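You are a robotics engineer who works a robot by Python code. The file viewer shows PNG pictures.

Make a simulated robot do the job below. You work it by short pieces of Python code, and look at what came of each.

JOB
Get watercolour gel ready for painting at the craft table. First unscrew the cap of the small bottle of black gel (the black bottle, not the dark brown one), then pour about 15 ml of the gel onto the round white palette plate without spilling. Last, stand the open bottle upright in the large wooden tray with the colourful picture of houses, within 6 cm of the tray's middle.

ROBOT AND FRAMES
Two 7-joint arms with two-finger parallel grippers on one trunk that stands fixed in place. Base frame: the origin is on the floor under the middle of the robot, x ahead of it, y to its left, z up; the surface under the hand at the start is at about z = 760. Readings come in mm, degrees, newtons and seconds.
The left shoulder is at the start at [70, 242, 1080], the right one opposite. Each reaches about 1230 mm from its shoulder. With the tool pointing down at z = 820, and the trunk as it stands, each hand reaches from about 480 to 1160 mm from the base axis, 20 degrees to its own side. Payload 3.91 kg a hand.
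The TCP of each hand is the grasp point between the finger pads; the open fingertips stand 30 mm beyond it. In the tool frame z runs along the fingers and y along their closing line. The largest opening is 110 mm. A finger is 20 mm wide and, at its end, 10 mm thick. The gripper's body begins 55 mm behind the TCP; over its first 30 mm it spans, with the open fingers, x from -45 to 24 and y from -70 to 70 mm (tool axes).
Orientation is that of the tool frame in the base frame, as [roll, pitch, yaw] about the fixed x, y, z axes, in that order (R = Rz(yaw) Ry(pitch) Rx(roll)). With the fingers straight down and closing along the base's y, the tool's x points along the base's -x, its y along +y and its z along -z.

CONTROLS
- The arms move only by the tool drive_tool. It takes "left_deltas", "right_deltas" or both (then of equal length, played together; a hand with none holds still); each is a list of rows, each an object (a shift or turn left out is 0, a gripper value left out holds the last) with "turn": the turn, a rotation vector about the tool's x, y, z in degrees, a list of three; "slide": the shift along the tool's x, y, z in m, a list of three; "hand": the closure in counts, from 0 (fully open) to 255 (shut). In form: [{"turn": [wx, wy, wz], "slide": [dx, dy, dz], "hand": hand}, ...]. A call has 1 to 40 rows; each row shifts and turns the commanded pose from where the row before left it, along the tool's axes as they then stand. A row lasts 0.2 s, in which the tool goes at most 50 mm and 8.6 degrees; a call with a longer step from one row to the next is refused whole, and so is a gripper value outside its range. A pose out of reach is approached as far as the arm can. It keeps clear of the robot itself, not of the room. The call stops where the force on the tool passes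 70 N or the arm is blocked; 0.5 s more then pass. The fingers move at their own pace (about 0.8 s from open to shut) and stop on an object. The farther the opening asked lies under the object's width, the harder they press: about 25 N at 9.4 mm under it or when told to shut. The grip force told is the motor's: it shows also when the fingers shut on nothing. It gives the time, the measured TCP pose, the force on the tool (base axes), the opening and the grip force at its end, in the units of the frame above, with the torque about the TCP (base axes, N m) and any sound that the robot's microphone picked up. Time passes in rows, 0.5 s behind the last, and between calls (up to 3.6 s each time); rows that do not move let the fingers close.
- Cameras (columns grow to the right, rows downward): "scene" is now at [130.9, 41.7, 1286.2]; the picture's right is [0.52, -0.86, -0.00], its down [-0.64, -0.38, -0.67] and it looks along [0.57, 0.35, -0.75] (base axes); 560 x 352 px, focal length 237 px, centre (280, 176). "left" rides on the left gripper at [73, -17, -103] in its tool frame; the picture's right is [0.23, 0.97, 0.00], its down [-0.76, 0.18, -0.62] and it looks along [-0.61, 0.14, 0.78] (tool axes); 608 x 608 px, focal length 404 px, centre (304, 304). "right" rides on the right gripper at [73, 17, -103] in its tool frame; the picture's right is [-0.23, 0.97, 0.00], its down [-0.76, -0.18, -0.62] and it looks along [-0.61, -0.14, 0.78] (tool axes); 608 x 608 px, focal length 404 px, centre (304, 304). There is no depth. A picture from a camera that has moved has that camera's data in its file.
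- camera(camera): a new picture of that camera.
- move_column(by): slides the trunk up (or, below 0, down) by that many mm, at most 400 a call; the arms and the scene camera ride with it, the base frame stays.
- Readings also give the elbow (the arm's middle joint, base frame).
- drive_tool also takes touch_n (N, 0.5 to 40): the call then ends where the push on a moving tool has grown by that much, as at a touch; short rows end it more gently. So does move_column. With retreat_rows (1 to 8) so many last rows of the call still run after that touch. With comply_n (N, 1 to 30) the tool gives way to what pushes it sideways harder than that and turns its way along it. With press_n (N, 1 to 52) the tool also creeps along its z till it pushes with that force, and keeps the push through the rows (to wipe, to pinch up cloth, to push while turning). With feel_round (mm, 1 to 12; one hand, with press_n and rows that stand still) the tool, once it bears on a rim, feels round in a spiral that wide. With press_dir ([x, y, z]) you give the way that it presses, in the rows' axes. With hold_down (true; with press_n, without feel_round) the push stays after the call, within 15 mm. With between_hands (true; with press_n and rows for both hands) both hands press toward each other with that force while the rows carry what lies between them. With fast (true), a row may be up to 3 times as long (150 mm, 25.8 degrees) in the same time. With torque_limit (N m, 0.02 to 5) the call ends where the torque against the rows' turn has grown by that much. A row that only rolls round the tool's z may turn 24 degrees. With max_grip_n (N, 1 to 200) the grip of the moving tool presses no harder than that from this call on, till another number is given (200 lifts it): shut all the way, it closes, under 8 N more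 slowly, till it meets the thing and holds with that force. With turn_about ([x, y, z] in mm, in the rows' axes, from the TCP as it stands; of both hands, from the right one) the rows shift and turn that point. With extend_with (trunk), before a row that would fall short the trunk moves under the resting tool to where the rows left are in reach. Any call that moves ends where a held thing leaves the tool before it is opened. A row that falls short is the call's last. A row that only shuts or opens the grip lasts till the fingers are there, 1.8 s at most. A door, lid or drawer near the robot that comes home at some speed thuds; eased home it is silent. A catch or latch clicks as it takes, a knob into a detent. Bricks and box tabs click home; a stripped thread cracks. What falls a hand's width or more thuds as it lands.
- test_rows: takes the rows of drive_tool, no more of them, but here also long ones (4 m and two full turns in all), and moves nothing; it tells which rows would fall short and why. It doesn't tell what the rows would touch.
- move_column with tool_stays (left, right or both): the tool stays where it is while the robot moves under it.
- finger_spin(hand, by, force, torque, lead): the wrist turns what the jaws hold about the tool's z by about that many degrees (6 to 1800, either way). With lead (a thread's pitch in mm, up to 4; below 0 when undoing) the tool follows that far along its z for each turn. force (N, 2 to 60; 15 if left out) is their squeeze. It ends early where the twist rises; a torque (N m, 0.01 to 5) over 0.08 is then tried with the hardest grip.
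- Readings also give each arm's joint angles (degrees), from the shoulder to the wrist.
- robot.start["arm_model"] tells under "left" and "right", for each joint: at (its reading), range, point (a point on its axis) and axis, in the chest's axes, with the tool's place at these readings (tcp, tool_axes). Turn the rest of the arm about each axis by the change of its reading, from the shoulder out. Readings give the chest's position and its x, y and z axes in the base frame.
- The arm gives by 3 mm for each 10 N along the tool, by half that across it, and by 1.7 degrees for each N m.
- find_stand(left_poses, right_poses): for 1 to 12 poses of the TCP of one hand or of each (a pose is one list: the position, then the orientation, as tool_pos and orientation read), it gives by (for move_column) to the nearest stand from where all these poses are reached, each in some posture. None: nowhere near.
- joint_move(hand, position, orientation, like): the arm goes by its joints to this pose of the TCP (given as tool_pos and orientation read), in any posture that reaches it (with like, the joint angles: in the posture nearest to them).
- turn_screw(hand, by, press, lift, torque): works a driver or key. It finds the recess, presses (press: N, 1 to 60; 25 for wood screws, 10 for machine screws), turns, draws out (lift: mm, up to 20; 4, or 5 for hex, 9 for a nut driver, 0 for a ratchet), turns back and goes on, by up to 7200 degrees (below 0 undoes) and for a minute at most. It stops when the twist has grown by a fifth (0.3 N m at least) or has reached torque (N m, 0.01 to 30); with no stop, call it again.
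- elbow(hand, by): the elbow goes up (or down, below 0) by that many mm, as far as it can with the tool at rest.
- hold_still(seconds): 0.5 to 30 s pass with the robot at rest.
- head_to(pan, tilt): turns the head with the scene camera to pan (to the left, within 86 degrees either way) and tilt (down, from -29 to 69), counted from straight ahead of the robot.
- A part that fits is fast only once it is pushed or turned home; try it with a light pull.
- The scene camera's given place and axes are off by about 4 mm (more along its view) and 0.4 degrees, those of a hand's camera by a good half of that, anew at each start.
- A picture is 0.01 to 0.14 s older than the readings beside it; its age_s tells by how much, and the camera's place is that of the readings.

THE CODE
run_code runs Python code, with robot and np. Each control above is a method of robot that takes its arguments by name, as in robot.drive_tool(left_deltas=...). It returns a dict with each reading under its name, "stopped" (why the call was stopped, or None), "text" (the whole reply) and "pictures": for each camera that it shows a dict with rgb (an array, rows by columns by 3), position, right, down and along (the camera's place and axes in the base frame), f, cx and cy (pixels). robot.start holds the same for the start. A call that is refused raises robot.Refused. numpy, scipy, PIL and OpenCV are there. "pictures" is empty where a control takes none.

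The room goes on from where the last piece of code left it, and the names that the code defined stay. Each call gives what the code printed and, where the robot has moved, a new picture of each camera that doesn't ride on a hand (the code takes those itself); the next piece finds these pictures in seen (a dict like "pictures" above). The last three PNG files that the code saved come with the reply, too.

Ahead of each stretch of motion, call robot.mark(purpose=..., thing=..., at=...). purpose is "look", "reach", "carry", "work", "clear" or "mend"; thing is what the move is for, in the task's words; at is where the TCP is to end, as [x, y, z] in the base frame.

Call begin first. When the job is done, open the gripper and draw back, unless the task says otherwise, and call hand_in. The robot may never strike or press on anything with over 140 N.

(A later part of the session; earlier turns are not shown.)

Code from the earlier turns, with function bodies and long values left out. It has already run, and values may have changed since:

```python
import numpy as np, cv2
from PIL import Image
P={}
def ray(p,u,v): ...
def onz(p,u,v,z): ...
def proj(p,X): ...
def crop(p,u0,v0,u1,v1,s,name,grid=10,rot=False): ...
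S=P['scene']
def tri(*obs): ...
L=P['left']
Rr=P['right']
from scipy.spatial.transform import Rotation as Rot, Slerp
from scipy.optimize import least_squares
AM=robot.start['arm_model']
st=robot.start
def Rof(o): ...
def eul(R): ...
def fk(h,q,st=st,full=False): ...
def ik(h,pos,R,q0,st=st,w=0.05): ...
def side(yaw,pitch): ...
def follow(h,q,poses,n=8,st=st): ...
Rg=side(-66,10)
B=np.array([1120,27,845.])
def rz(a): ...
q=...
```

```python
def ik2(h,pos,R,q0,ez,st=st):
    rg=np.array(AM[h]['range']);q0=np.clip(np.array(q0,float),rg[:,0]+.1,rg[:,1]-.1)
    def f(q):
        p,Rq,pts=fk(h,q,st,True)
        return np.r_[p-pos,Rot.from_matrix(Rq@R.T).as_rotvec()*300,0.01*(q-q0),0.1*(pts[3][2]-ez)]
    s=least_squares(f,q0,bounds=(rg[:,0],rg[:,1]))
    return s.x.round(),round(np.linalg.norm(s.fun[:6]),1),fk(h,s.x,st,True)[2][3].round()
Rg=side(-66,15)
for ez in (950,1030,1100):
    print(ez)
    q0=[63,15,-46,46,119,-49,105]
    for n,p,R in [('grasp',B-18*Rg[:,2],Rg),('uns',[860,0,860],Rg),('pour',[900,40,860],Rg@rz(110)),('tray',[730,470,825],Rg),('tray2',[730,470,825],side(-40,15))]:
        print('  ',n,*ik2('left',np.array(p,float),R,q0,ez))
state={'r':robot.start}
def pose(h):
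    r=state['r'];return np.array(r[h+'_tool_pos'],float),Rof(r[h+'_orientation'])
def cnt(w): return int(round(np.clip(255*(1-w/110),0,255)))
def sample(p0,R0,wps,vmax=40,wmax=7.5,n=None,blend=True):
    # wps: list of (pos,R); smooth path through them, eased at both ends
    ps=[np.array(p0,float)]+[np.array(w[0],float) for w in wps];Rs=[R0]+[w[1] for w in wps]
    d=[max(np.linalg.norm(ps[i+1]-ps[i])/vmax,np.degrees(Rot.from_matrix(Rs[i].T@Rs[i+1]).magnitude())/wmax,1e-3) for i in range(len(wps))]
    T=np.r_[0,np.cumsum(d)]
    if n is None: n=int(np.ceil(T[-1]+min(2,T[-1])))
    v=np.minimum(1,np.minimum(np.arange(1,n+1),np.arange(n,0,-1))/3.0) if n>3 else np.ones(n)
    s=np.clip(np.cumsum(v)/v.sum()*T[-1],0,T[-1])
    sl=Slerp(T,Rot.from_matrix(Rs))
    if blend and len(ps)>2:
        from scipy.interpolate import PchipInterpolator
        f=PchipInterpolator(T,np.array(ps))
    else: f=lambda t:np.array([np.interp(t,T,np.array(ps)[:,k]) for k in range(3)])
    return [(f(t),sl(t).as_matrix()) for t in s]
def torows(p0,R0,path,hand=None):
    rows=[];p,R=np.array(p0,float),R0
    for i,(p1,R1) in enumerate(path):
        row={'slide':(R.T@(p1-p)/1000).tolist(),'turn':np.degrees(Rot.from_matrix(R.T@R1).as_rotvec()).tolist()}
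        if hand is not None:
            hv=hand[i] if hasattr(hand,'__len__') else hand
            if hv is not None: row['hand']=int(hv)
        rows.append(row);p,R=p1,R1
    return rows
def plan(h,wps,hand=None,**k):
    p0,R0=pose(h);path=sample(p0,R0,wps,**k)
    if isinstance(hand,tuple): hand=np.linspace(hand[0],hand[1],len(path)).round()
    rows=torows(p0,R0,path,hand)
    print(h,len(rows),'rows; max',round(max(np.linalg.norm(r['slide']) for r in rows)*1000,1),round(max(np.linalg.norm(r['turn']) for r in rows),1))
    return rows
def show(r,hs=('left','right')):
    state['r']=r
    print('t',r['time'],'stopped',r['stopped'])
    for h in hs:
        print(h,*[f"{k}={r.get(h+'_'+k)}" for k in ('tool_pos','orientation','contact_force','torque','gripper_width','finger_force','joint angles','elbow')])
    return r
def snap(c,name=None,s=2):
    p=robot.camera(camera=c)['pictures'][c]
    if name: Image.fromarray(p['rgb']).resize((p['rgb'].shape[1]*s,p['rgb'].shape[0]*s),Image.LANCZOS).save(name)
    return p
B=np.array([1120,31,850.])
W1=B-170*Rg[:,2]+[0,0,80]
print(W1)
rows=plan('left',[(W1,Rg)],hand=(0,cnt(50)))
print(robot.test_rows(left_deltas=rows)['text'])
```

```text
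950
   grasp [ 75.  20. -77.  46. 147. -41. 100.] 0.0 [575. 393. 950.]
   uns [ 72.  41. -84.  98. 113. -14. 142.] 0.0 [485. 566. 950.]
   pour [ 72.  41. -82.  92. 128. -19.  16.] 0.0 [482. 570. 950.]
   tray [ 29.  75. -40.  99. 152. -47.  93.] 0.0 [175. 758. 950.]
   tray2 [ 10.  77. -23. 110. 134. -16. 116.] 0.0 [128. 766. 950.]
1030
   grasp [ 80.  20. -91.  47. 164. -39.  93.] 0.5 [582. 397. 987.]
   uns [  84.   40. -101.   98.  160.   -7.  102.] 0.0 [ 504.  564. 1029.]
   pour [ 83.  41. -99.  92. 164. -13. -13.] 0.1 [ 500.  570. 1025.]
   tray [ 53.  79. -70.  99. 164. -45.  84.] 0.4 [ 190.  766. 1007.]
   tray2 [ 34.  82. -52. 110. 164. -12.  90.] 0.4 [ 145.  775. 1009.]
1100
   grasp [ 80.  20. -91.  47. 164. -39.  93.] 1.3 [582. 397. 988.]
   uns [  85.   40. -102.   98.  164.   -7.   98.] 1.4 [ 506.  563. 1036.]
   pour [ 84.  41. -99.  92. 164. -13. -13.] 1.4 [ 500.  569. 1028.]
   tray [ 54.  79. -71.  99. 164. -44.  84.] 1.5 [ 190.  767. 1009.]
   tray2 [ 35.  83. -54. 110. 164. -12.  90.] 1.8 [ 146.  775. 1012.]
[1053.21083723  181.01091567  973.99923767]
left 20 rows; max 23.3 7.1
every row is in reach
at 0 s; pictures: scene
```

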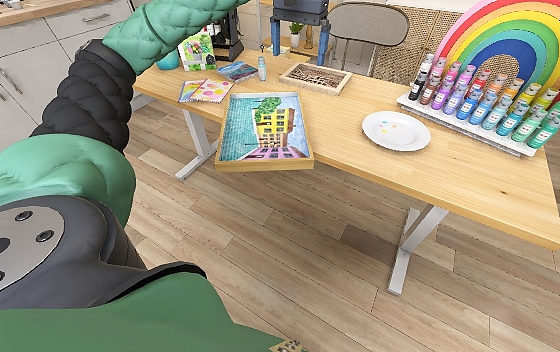

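```python
robot.mark(purpose='reach',thing='small bottle of black gel',at=W1.round().tolist())
r=show(robot.drive_tool(left_deltas=rows))
L1=snap('left','a.png')
S1=snap('scene'); crop(S1,240,0,480,150,6,'b.png')
```

```text
t 5.3 stopped None
left tool_pos=[1050.4, 178.4, 977.6] orientation=[-179.1, -74.9, -66.8] contact_force=[-0.4, -0.2, 0.6] torque=[-0.02, 0.0, -0.03] gripper_width=50.4 finger_force=0.1 joint angles=[71.3, 36.0, -59.7, 68.5, 125.4, -47.2, 121.1] elbow=[506.3, 535.4, 950.6]
right tool_pos=[830.7, -313.2, 1036.4] orientation=[-179.9, -0.1, -179.9] contact_force=[-0.2, 0.1, 0.7] torque=[-0.01, -0.03, 0.01] gripper_width=110.0 finger_force=0.1 joint angles=[78.7, 45.0, -56.2, 93.8, 82.5, -115.6, 44.5] elbow=[472.7, -602.9, 1020.1]
at 5 s; pictures: scene, a.png, b.png
```

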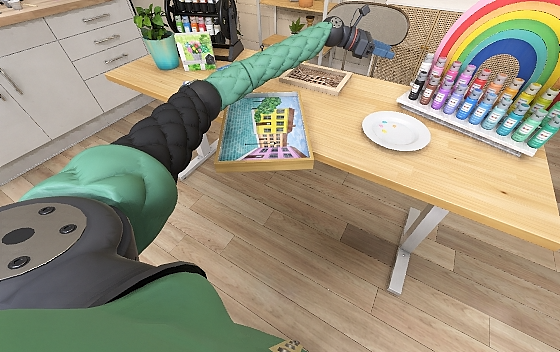

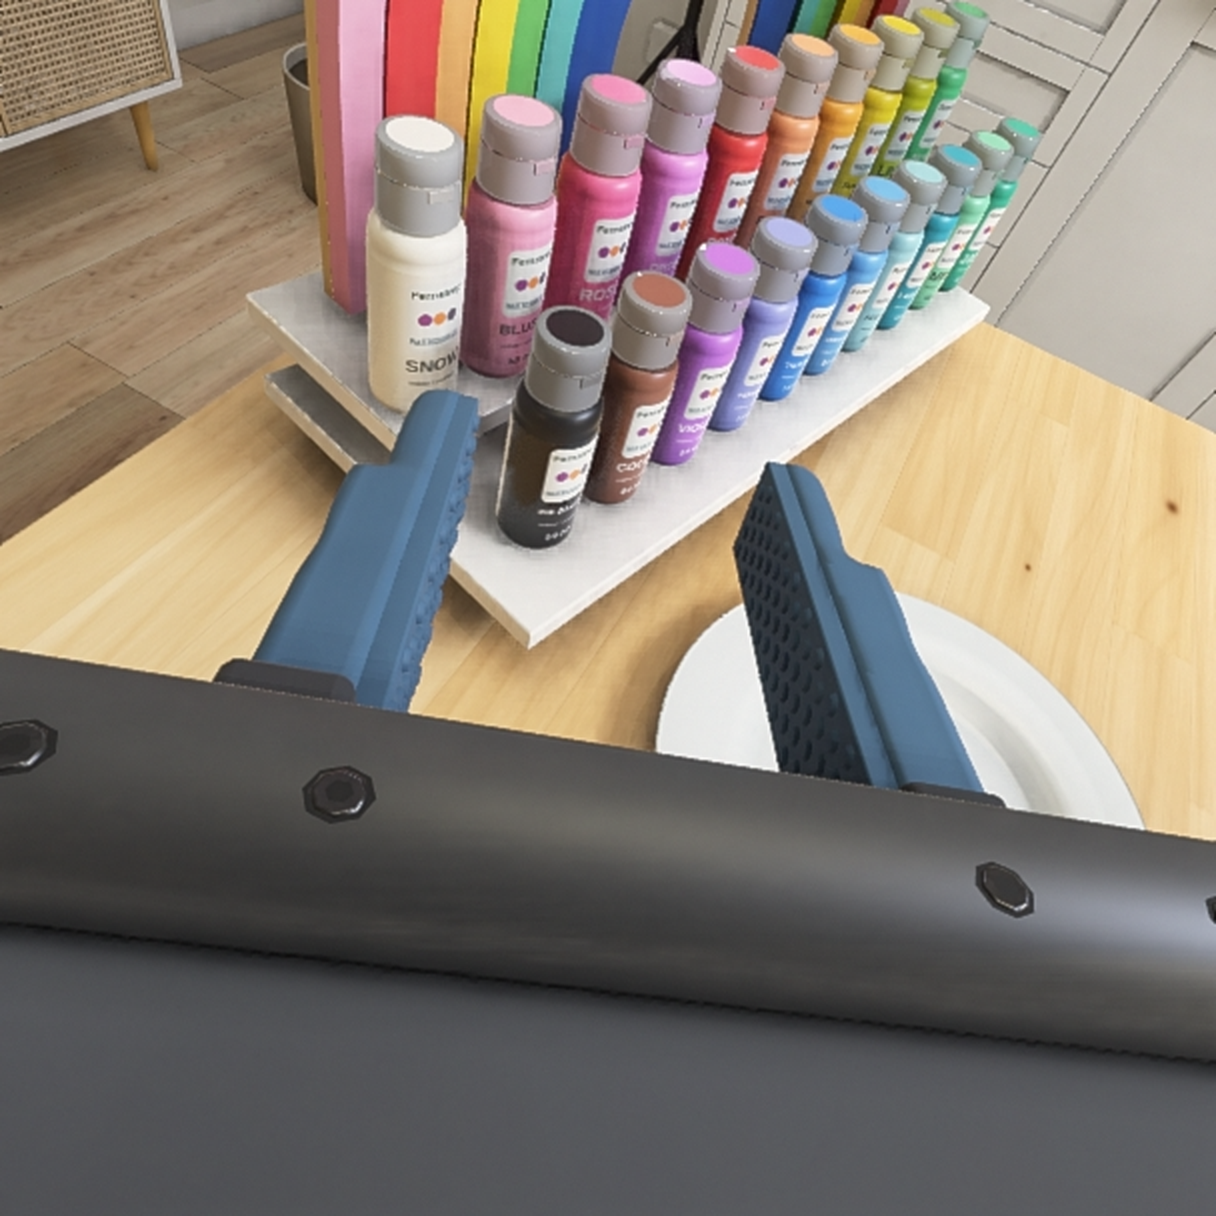

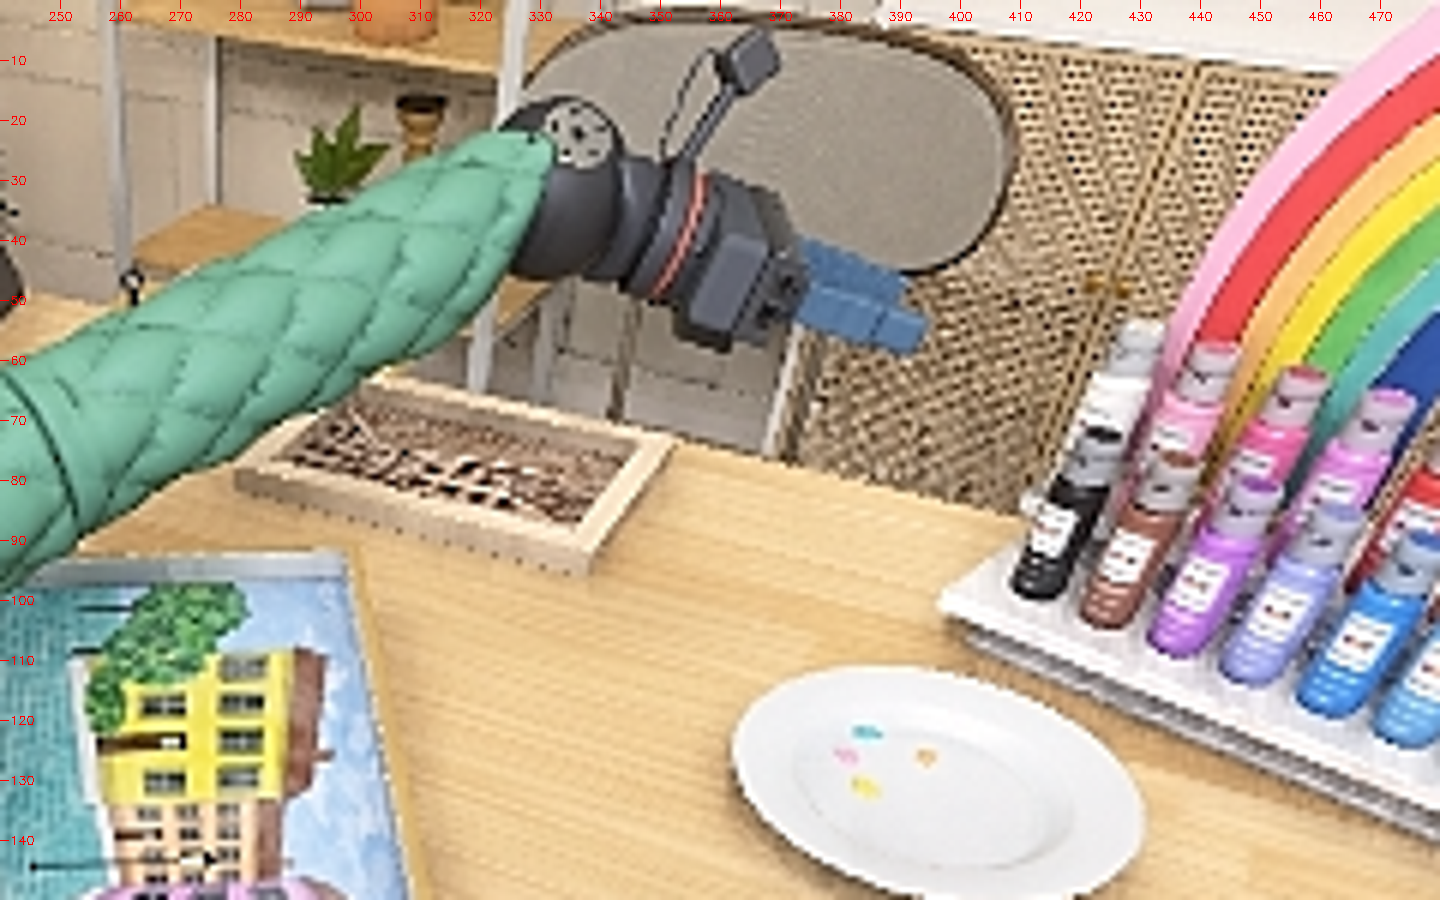

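```python
crop(L1,170,40,370,330,5,'a.png')
crop(L1,235,140,335,290,9,'b.png',grid=5)
print({k:v for k,v in L1.items() if k!='rgb'})
print({k:v for k,v in S1.items() if k!='rgb'})
```

```text
{'position': array([1032.9,  259.9, 1073.6]), 'right': array([-0.8665, -0.4507,  0.2149]), 'down': array([-0.4856,  0.6606, -0.5726]), 'along': array([ 0.1161, -0.6004, -0.7913]), 'f': 403.7, 'cx': 304.0, 'cy': 304.0, 'age_s': 0.038}
{'position': array([ 132.8,   40.9, 1286.2]), 'right': array([ 0.5155, -0.8569, -0.0059]), 'down': array([-0.6417, -0.3814, -0.6654]), 'along': array([ 0.5679,  0.3468, -0.7465]), 'f': 236.9, 'cx': 280.0, 'cy': 176.0, 'age_s': 0.041}
at 5 s; pictures: a.png, b.png
```

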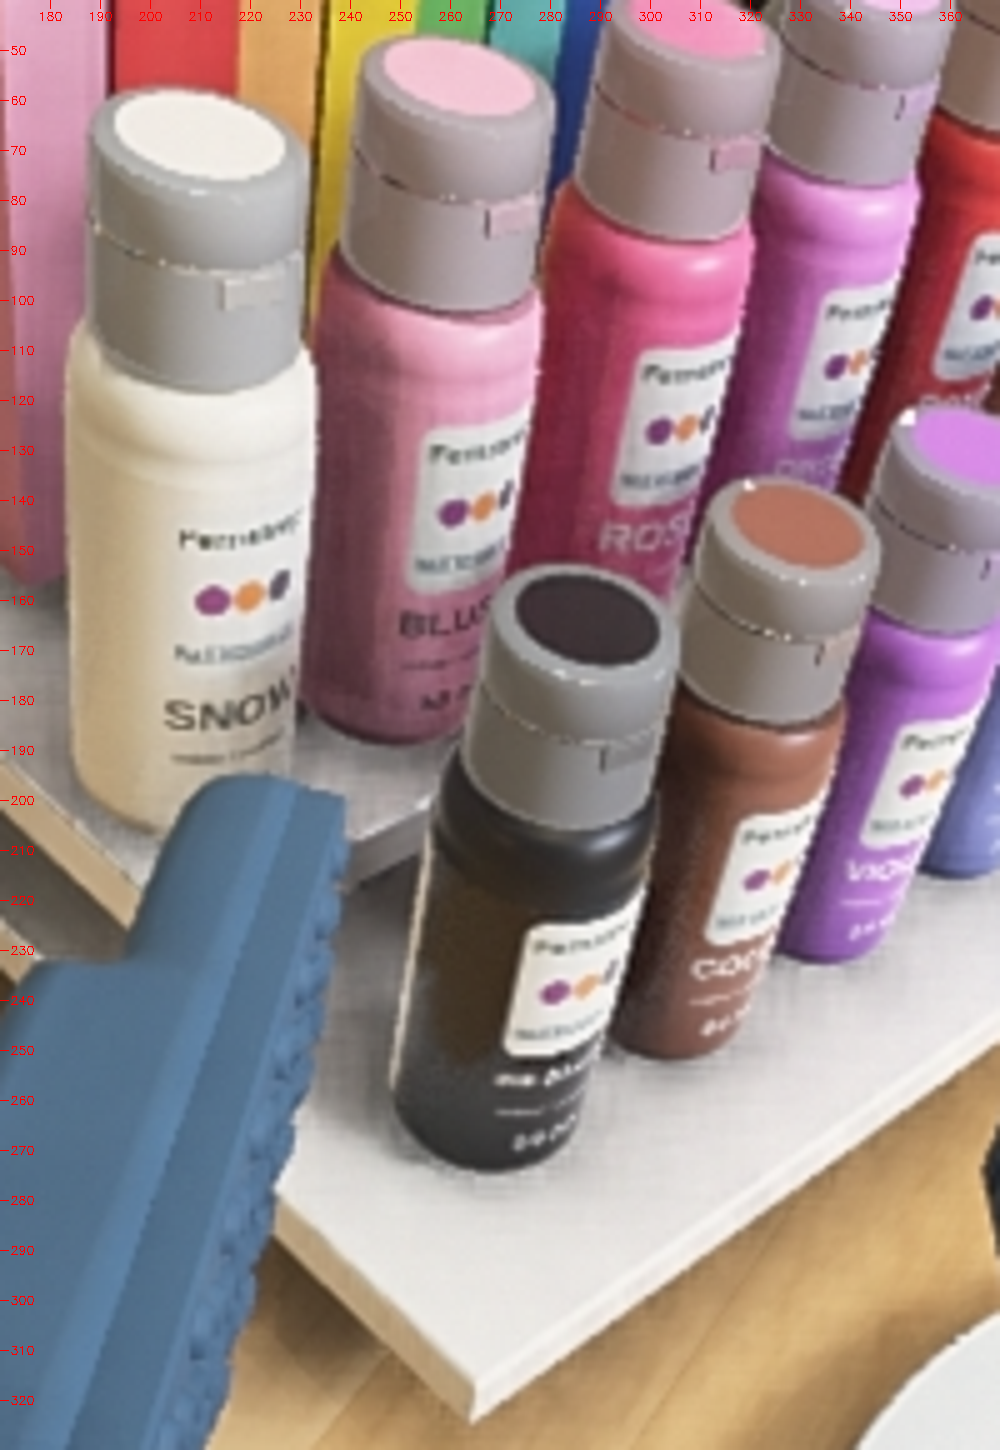

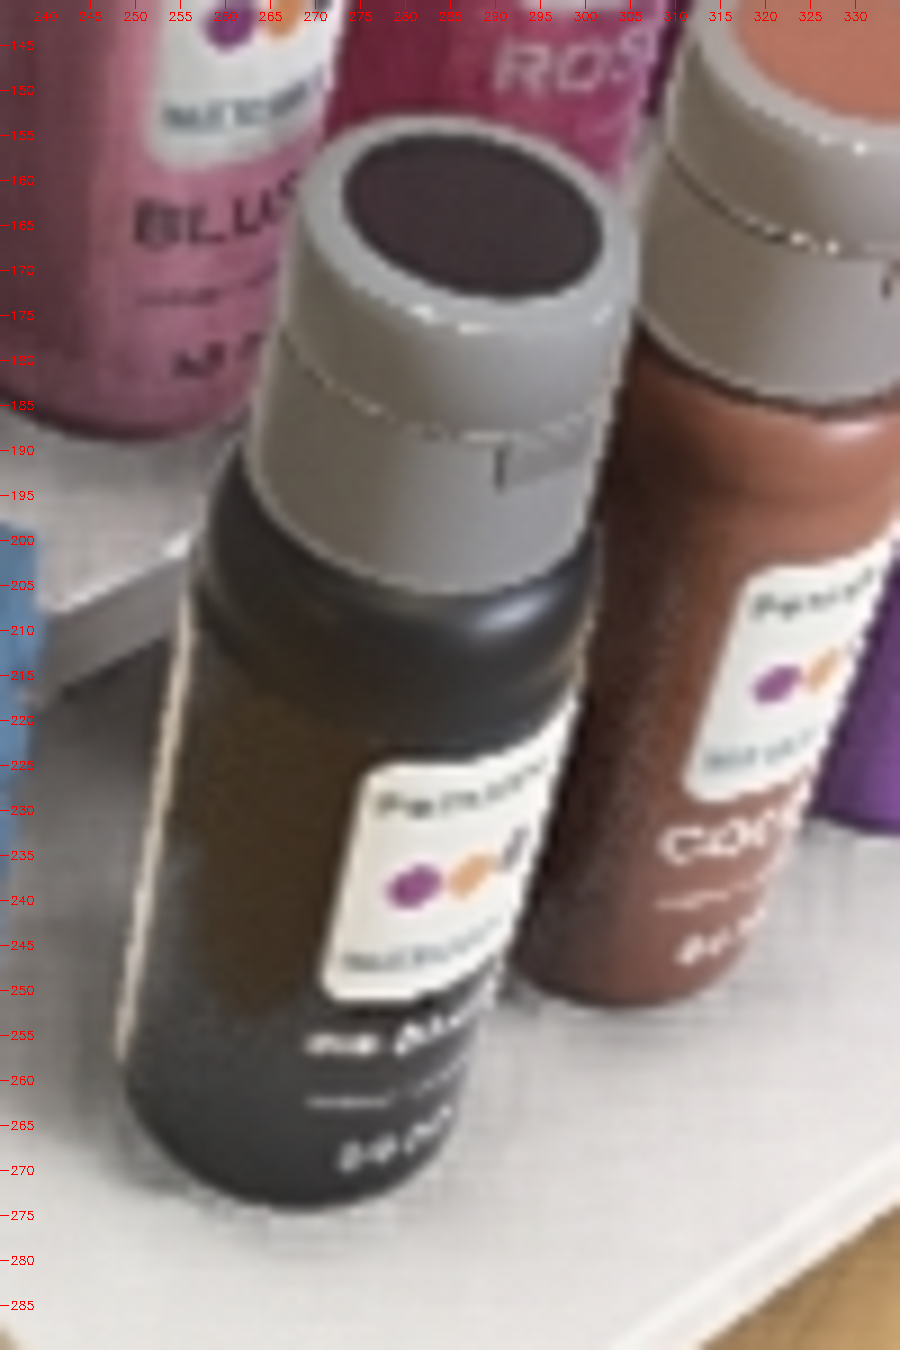

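```python
for n,a,b in [('black',(424,72.7),(287.5,164)),('brown',(436.5,76.5),(329.8,145.3)),('white',(430.3,55.2),(210,67)),('pink',(442,58),(262,55.2)),('corner',(396.5,100),(264.7,316.5)),('violet',(449,80.8),(362.5,129.5))]:
    print(n,tri((S1,*a),(L1,*b)))
print('jade dot',tri((Rr,320.3,316.3),(S1,544.5,135.3)))
print('rack right corner',tri((Rr,306.8,259),(L1,495,153.5)))
print('knot',tri((Rr,331.5,48.3),(L1,586,253.5)),tri((Rr,495,120.2),(L1,514,284)))
def circ(c,r,R=np.eye(3),n=60):
    t=np.linspace(0,2*np.pi,n);return [np.array(c)+R@np.array([r*np.cos(a),r*np.sin(a),0]) for a in t]
def overlay(p,curves,box,s,name):
    u0,v0,u1,v1=box
    a=np.array(Image.fromarray(p['rgb'][v0:v1,u0:u1]).resize(((u1-u0)*s,(v1-v0)*s),Image.BICUBIC))
    for cv in curves:
        pts=np.array([(proj(p,X)-[u0,v0])*s for X in cv]).round().astype(np.int32)
        cv2.polylines(a,[pts],False,(0,255,0),1,cv2.LINE_AA)
    Image.fromarray(a).save(name)
# base circle of the black bottle against cap top
for zt in (893,896,899,902):
    c=onz(L1,287.5,164,zt);o,d=ray(L1,267.5,274.2)
    h=np.r_[(o-c)[:2],0];h/=np.linalg.norm(h)
    e=c+h*16;t=((e-o)[:2]@d[:2])/(d[:2]@d[:2]);print(zt,c.round(1),'base z',(o+t*d).round(1))
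```

```text
black (array([1122.2,   32. ,  898.9]), [4.9, 4.9])
brown (array([1108.4,  -10. ,  900.7]), [4.6, 4.6])
white (array([1184.6,   36.9,  939.1]), [6.5, 6.5])
pink (array([1169.8,   -1.9,  941.8]), [6.0, 6.0])
corner (array([1094.2,   81.6,  788.4]), [5.2, 5.2])
violet (array([1097.2,  -50.9,  900.7]), [5.1, 5.1])
jade dot (array([1003.5, -336.5,  842.9]), [0.7, 0.7])
rack right corner (array([ 966.7, -340.9,  801.9]), [2.8, 2.8])
knot (array([ 801. , -282.1,  764.5]), [0.7, 0.7]) (array([ 885.6, -153.7,  763.5]), [0.8, 0.8])
893 [1129.    16.4  893. ] base z [1119.9   30.1  783.3]
896 [1127.4   20.4  896. ] base z [1118.4   34.1  788.4]
899 [1125.8   24.5  899. ] base z [1116.8   38.2  793.6]
902 [1124.2   28.5  902. ] base z [1115.3   42.3  798.7]
at 5 s; pictures: none, as the robot has not moved
```

```python
Rg=side(-71,15)
B=np.array([1124,28,855.])
W2=B-90*Rg[:,2]+[0,0,8]
print(W2)
rows=plan('left',[(W2,Rg)],hand=cnt(46),vmax=30)
robot.mark(purpose='reach',thing='small bottle of black gel',at=W2.round().tolist())
r=show(robot.drive_tool(left_deltas=rows),('left',))
L2=snap('left','a.png')
crop(L2,150,0,450,330,4,'b.png')
```

```text
[1095.69727803  110.19707303  886.29371406]
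left 7 rows; max 24.5 1.0
t 7.3 stopped None
left tool_pos=[1094.4, 111.6, 885.9] orientation=[179.8, -75.1, -70.9] contact_force=[0.4, -0.6, 0.4] torque=[0.04, 0.0, 0.01] gripper_width=46.1 finger_force=0.0 joint angles=[69.0, 24.4, -58.0, 52.6, 128.0, -53.2, 108.0] elbow=[551.7, 436.0, 920.5]
at 7 s; pictures: scene, a.png, b.png
```

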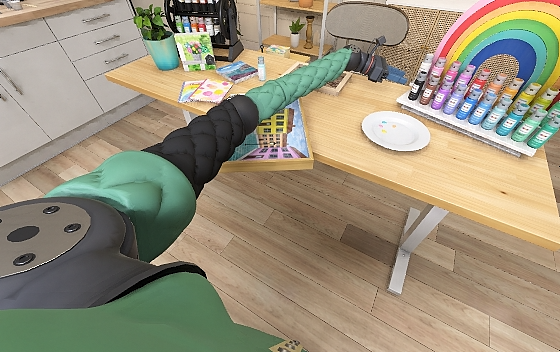

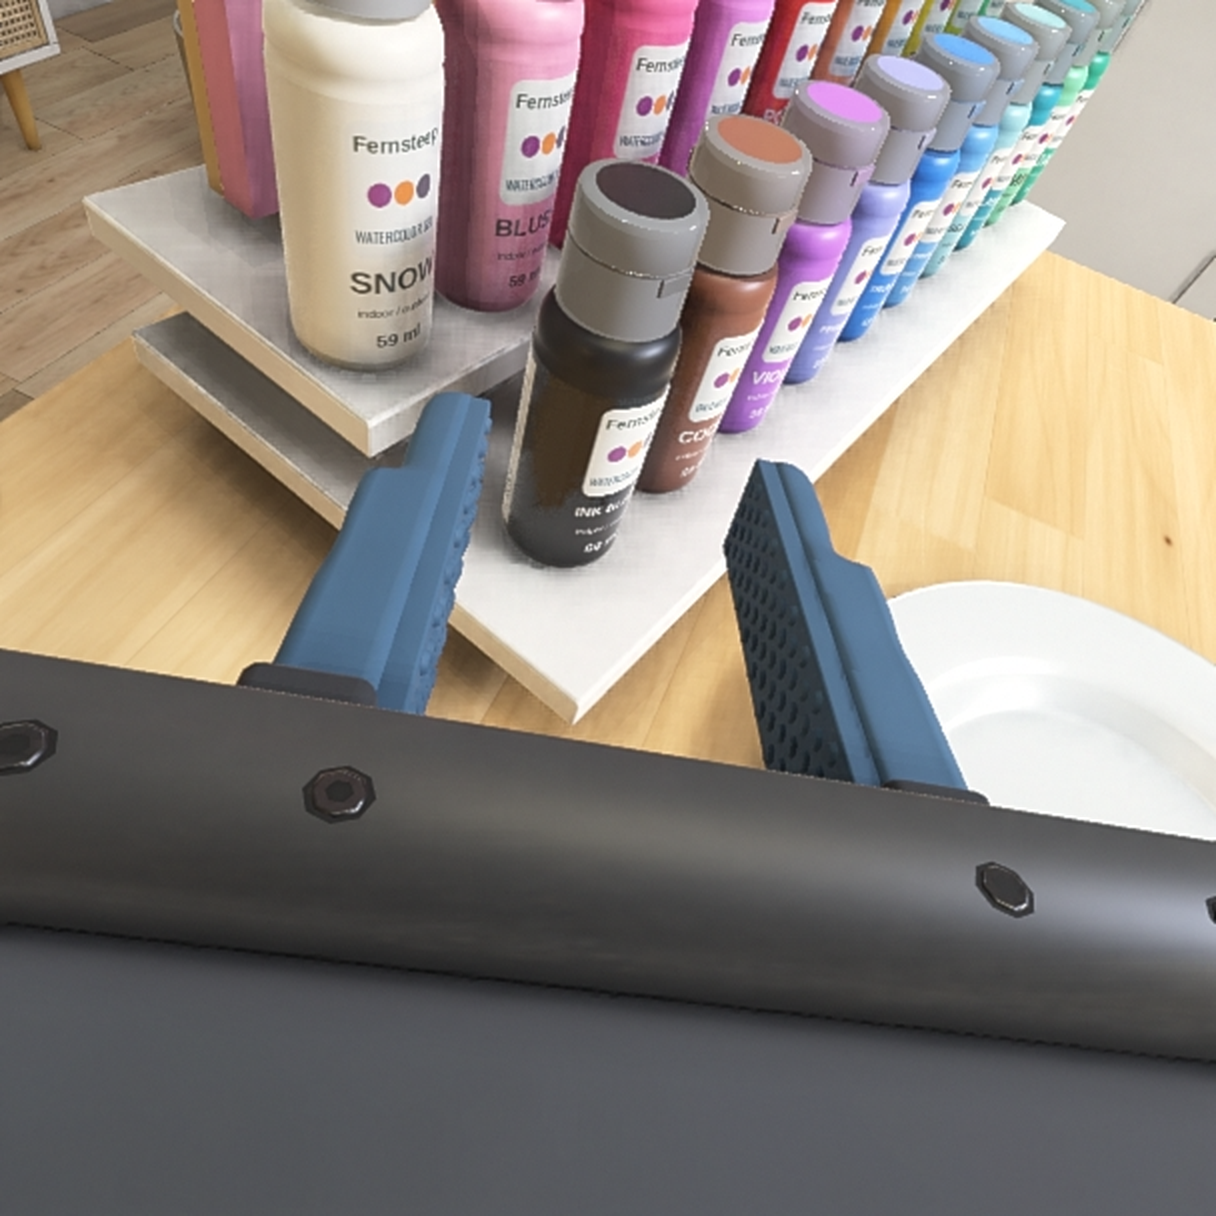

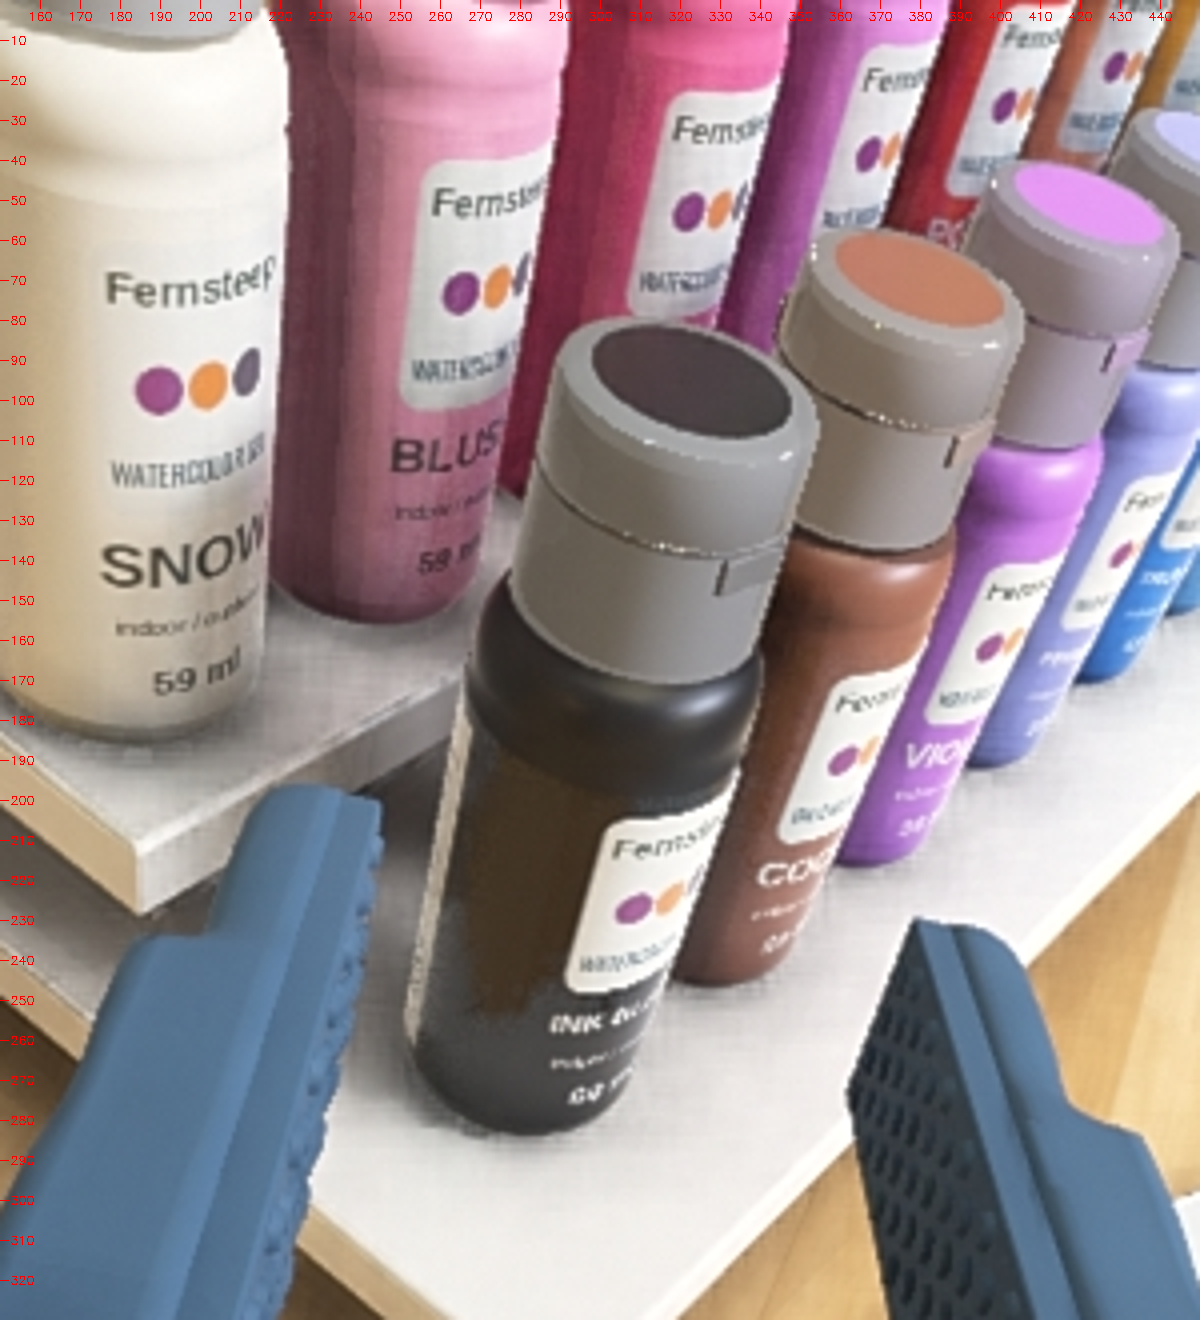

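```python
for n,a,b in [('black',(323,95),(287.5,164)),('brown',(380,69.3),(329.8,145.3)),('violet',(422.5,51),(362.5,129.5)),('corner',(288.5,348),(264.7,316.5)),('whitedot',(201.8,96.3),(219.7,159)),('pinkdot',(274,71.7),(266.5,141.4)),('blackdot',(317.8,224.6),(287,237.2)),('stepback',(41.5,99),(122.5,147)),('rackright',(532.5,110),(495,153.5))]:
    print(n,tri((L2,*a),(L1,*b)))
p,R=pose('left')
for n,X in [('Ltop',(10,-23,30)),('Rtop',(10,23,30)),('Rbot',(-10,23,30))]:
    print(n,proj(L2,p+R@np.array(X)).round(1))
print('seen Ltop (245,200) Rtop (379,230) Rbot (362,273)')
crop(L2,20,60,300,380,4,'a.png')
```

```text
black (array([1121.7,   35.4,  907.2]), [0.2, 0.2])
brown (array([1109.3,   -8.9,  906.8]), [0.4, 0.4])
violet (array([1097.1,  -45.6,  908.8]), [0.2, 0.2])
corner (array([1094.9,   79.3,  795.9]), [1.0, 1.0])
whitedot (array([1168.9,   45.5,  891.8]), [0.0, 0.0])
pinkdot (array([1155.9,    1.6,  891.8]), [0.1, 0.1])
blackdot (array([1106.1,   43.1,  852.5]), [0.3, 0.3])
stepback (array([1274.1,   32.3,  842.5]), [0.2, 0.2])
rackright (array([ 969.3, -343.8,  803.1]), [0.9, 0.9])
Ltop [244.1 203.9]
Rtop [369.7 230.6]
Rbot [353.2 274.7]
seen Ltop (245,200) Rtop (379,230) Rbot (362,273)
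at 7 s; pictures: a.png
```

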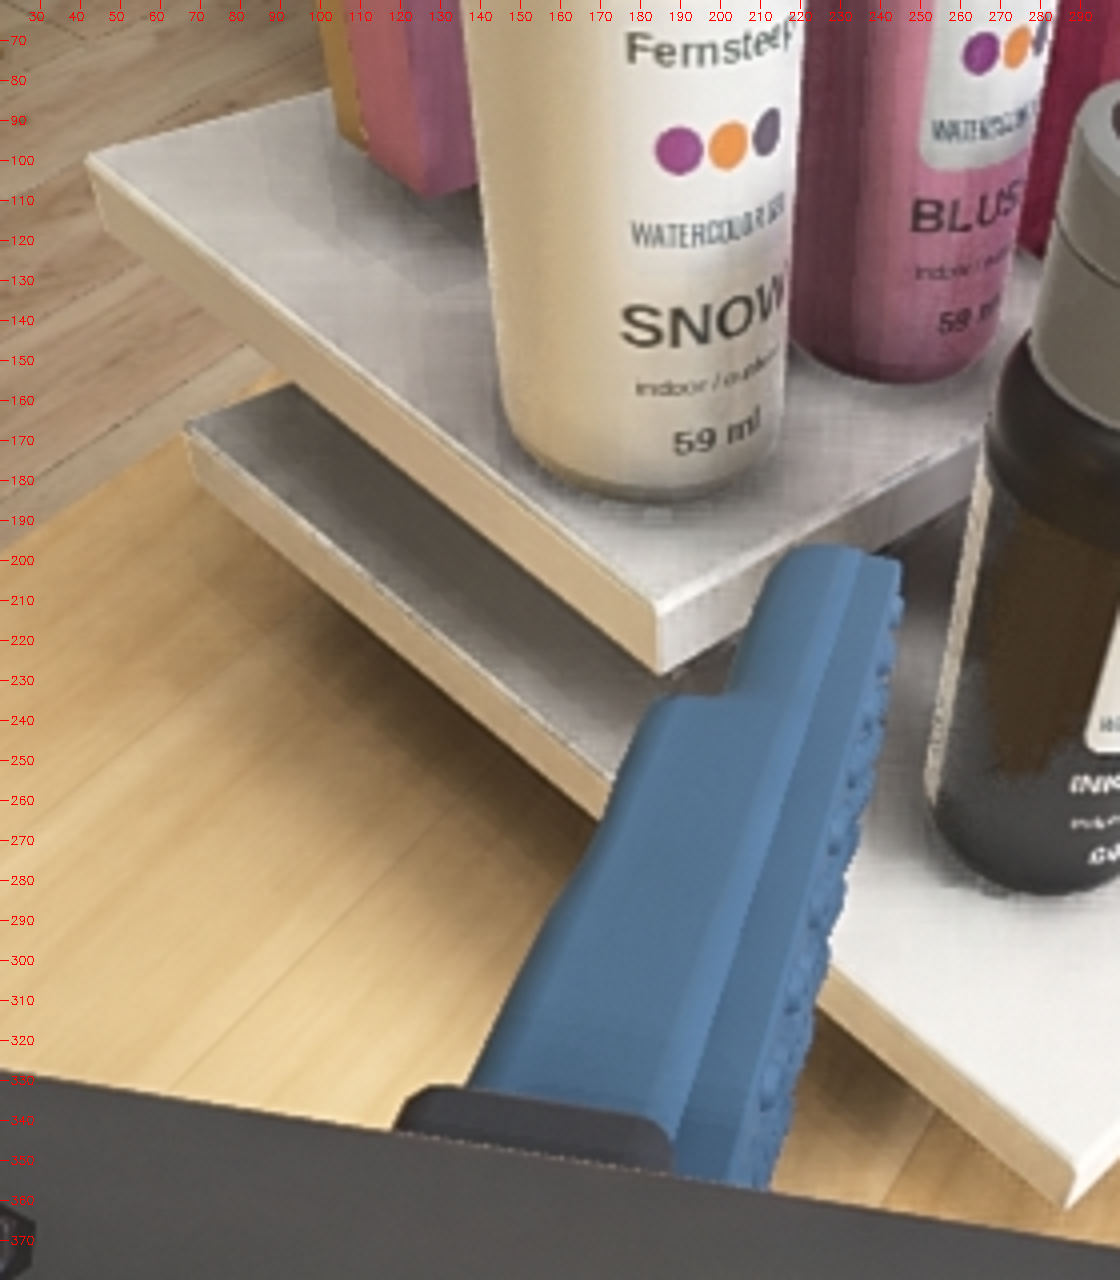

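```python
c=onz(L2,323,95,906);print(c)
def cz(z): return np.array([c[0],c[1],z])
curves=[circ(cz(906),10.3),circ(cz(904),13.8),circ(cz(893),13.8),circ(cz(877),13.8),circ(cz(871),16),circ(cz(860),16),circ(cz(807),16)]
overlay(L2,curves,(230,60,410,300),6,'a.png')
overlay(L1,curves,(235,140,335,290),9,'b.png')
print('step corner',onz(L2,184.5,210.5,843),'step edge',onz(L2,266,168,843))
print('white base front',onz(L2,184,185,844))
cb=onz(L2,380,69.3,906);print('brown',cb)
p,R=pose('left')
h=R[:,2].copy();h[2]=0;h/=np.linalg.norm(h)
for n,X in dict(brown=cb,step=onz(L2,184.5,210.5,843),stepe=onz(L2,266,168,843),white=np.array([1168.9,45.5,0])+16*np.array([.957,-.29,0])).items():
    d=X-c;print(n,round(d@h,1),round(d@R[:,1],1))
```

```text
[1122.52230258   32.58789998  906.        ]
step corner [1167.12263036   62.53113978  843.        ] step edge [1149.92463103    6.69151438  843.        ]
white base front [1176.56393846   47.79950678  844.        ]
brown [1110.00176734  -11.62967396  906.        ]
brown 37.8 26.2
step -13.9 -52.0
stepe 33.4 -17.6
white 12.1 -61.9
at 7 s; pictures: a.png, b.png
```

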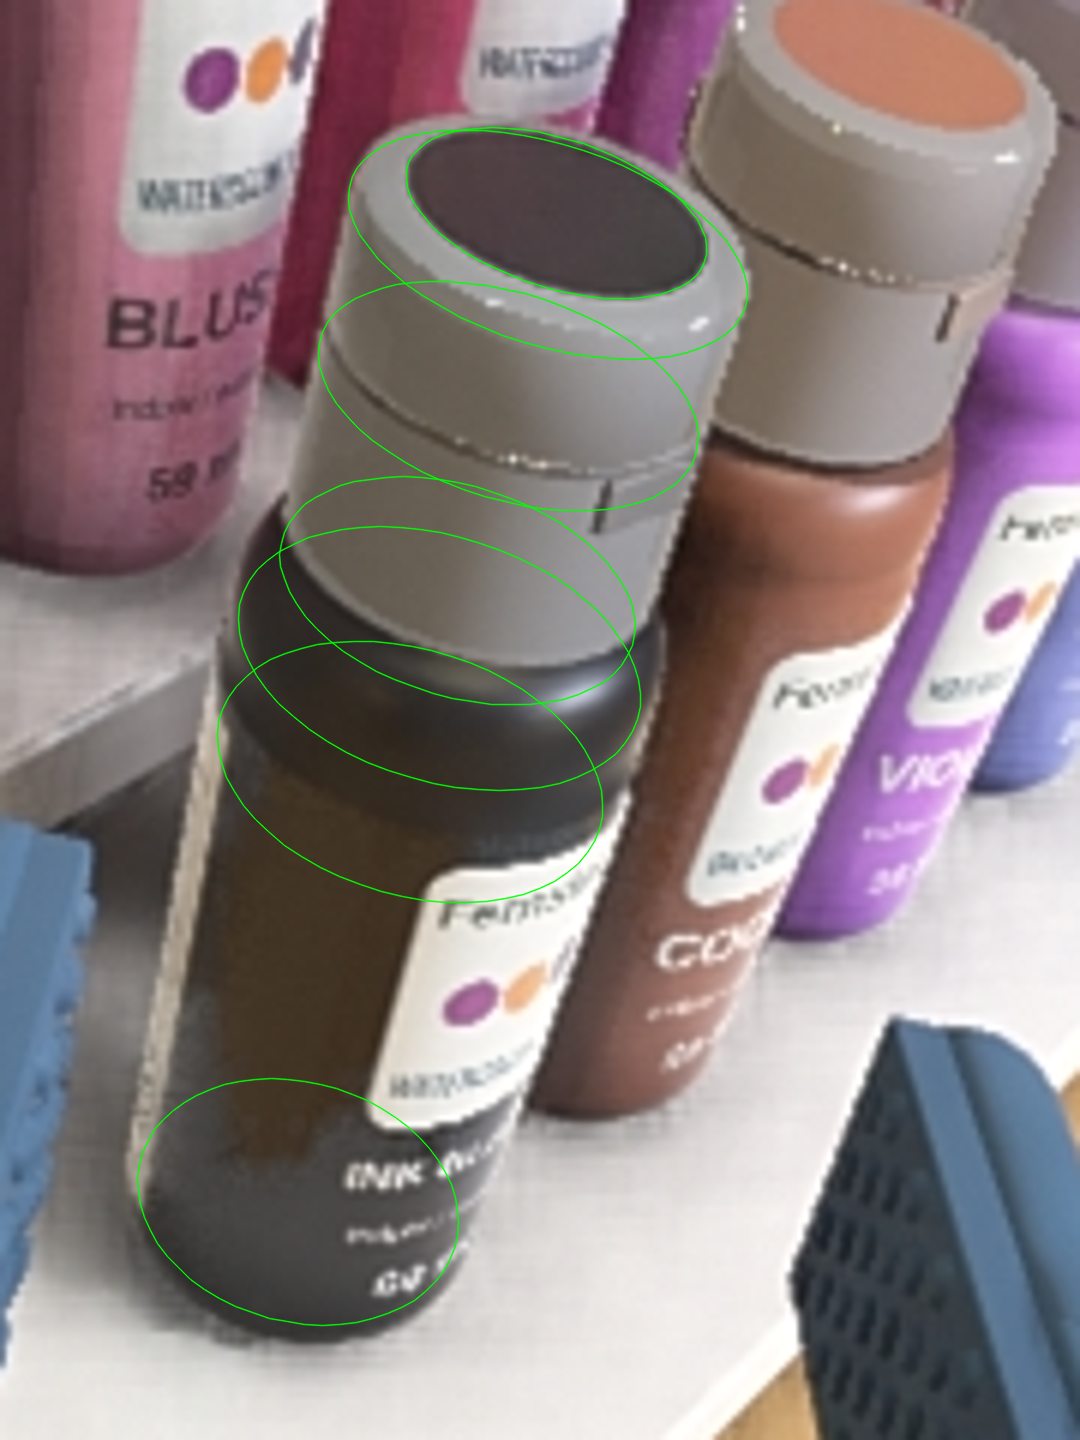

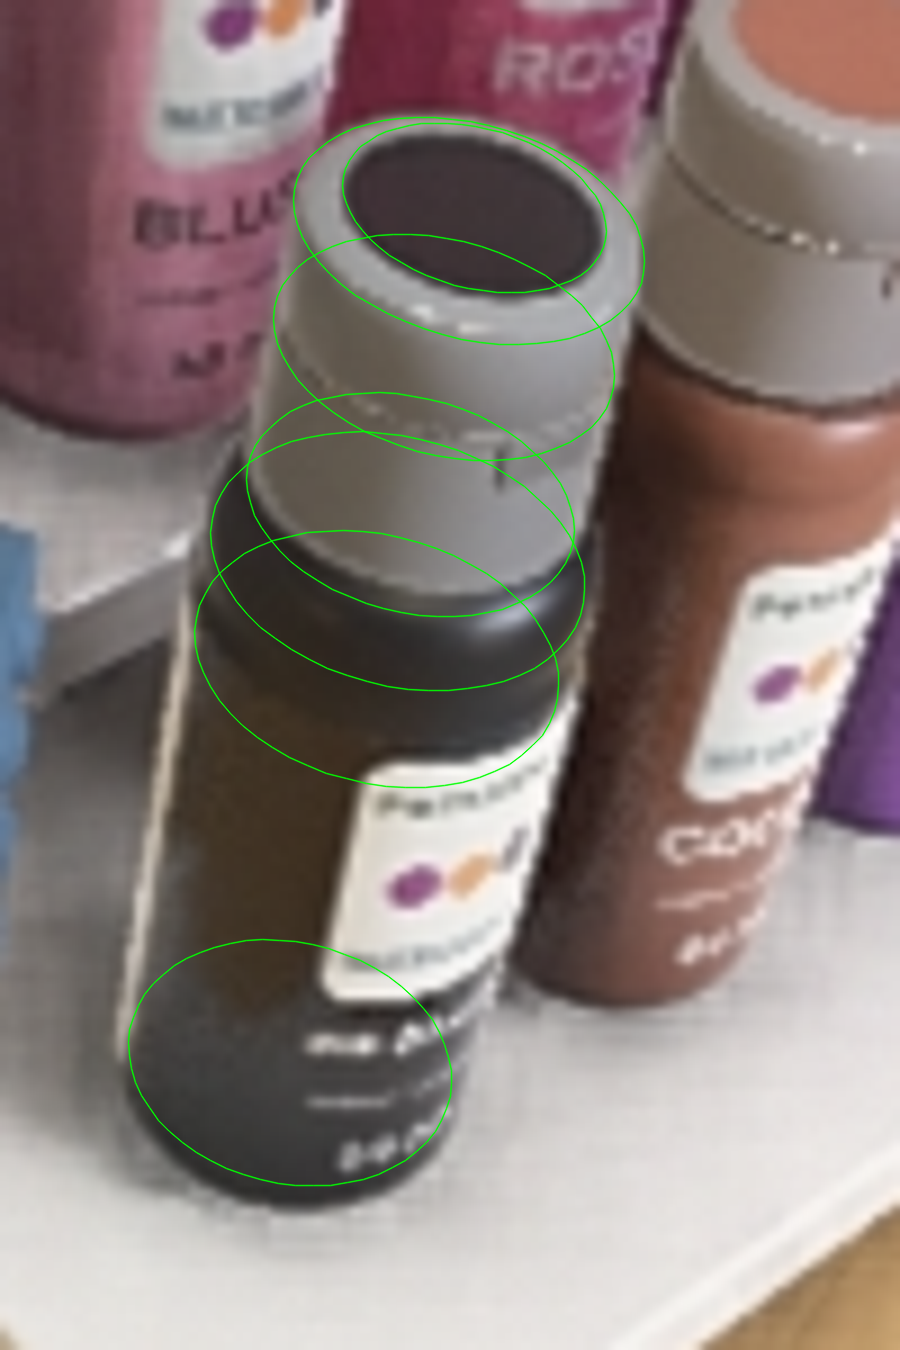

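```python
B=np.array([1123.6,34.7,860.])
G=B-16*Rg[:,2]
rows=plan('left',[(G,Rg)],vmax=16)
robot.mark(purpose='reach',thing='small bottle of black gel',at=G.round().tolist())
print(G)
r=show(robot.drive_tool(left_deltas=rows),('left',))
L3=snap('left','a.png')
crop(L3,180,0,480,400,4,'b.png')
```

```text
left 7 rows; max 14.1 0.0
[1118.56840498   49.31281298  864.14110472]
t 9.1 stopped None
left tool_pos=[1118.9, 50.1, 862.6] orientation=[179.7, -75.0, -70.7] contact_force=[-0.6, 1.0, -0.4] torque=[0.01, -0.02, 0.01] gripper_width=46.1 finger_force=0.1 joint angles=[69.7, 17.0, -57.2, 44.1, 126.6, -53.2, 105.0] elbow=[571.8, 372.9, 917.0]
at 9 s; pictures: scene, a.png, b.png
```

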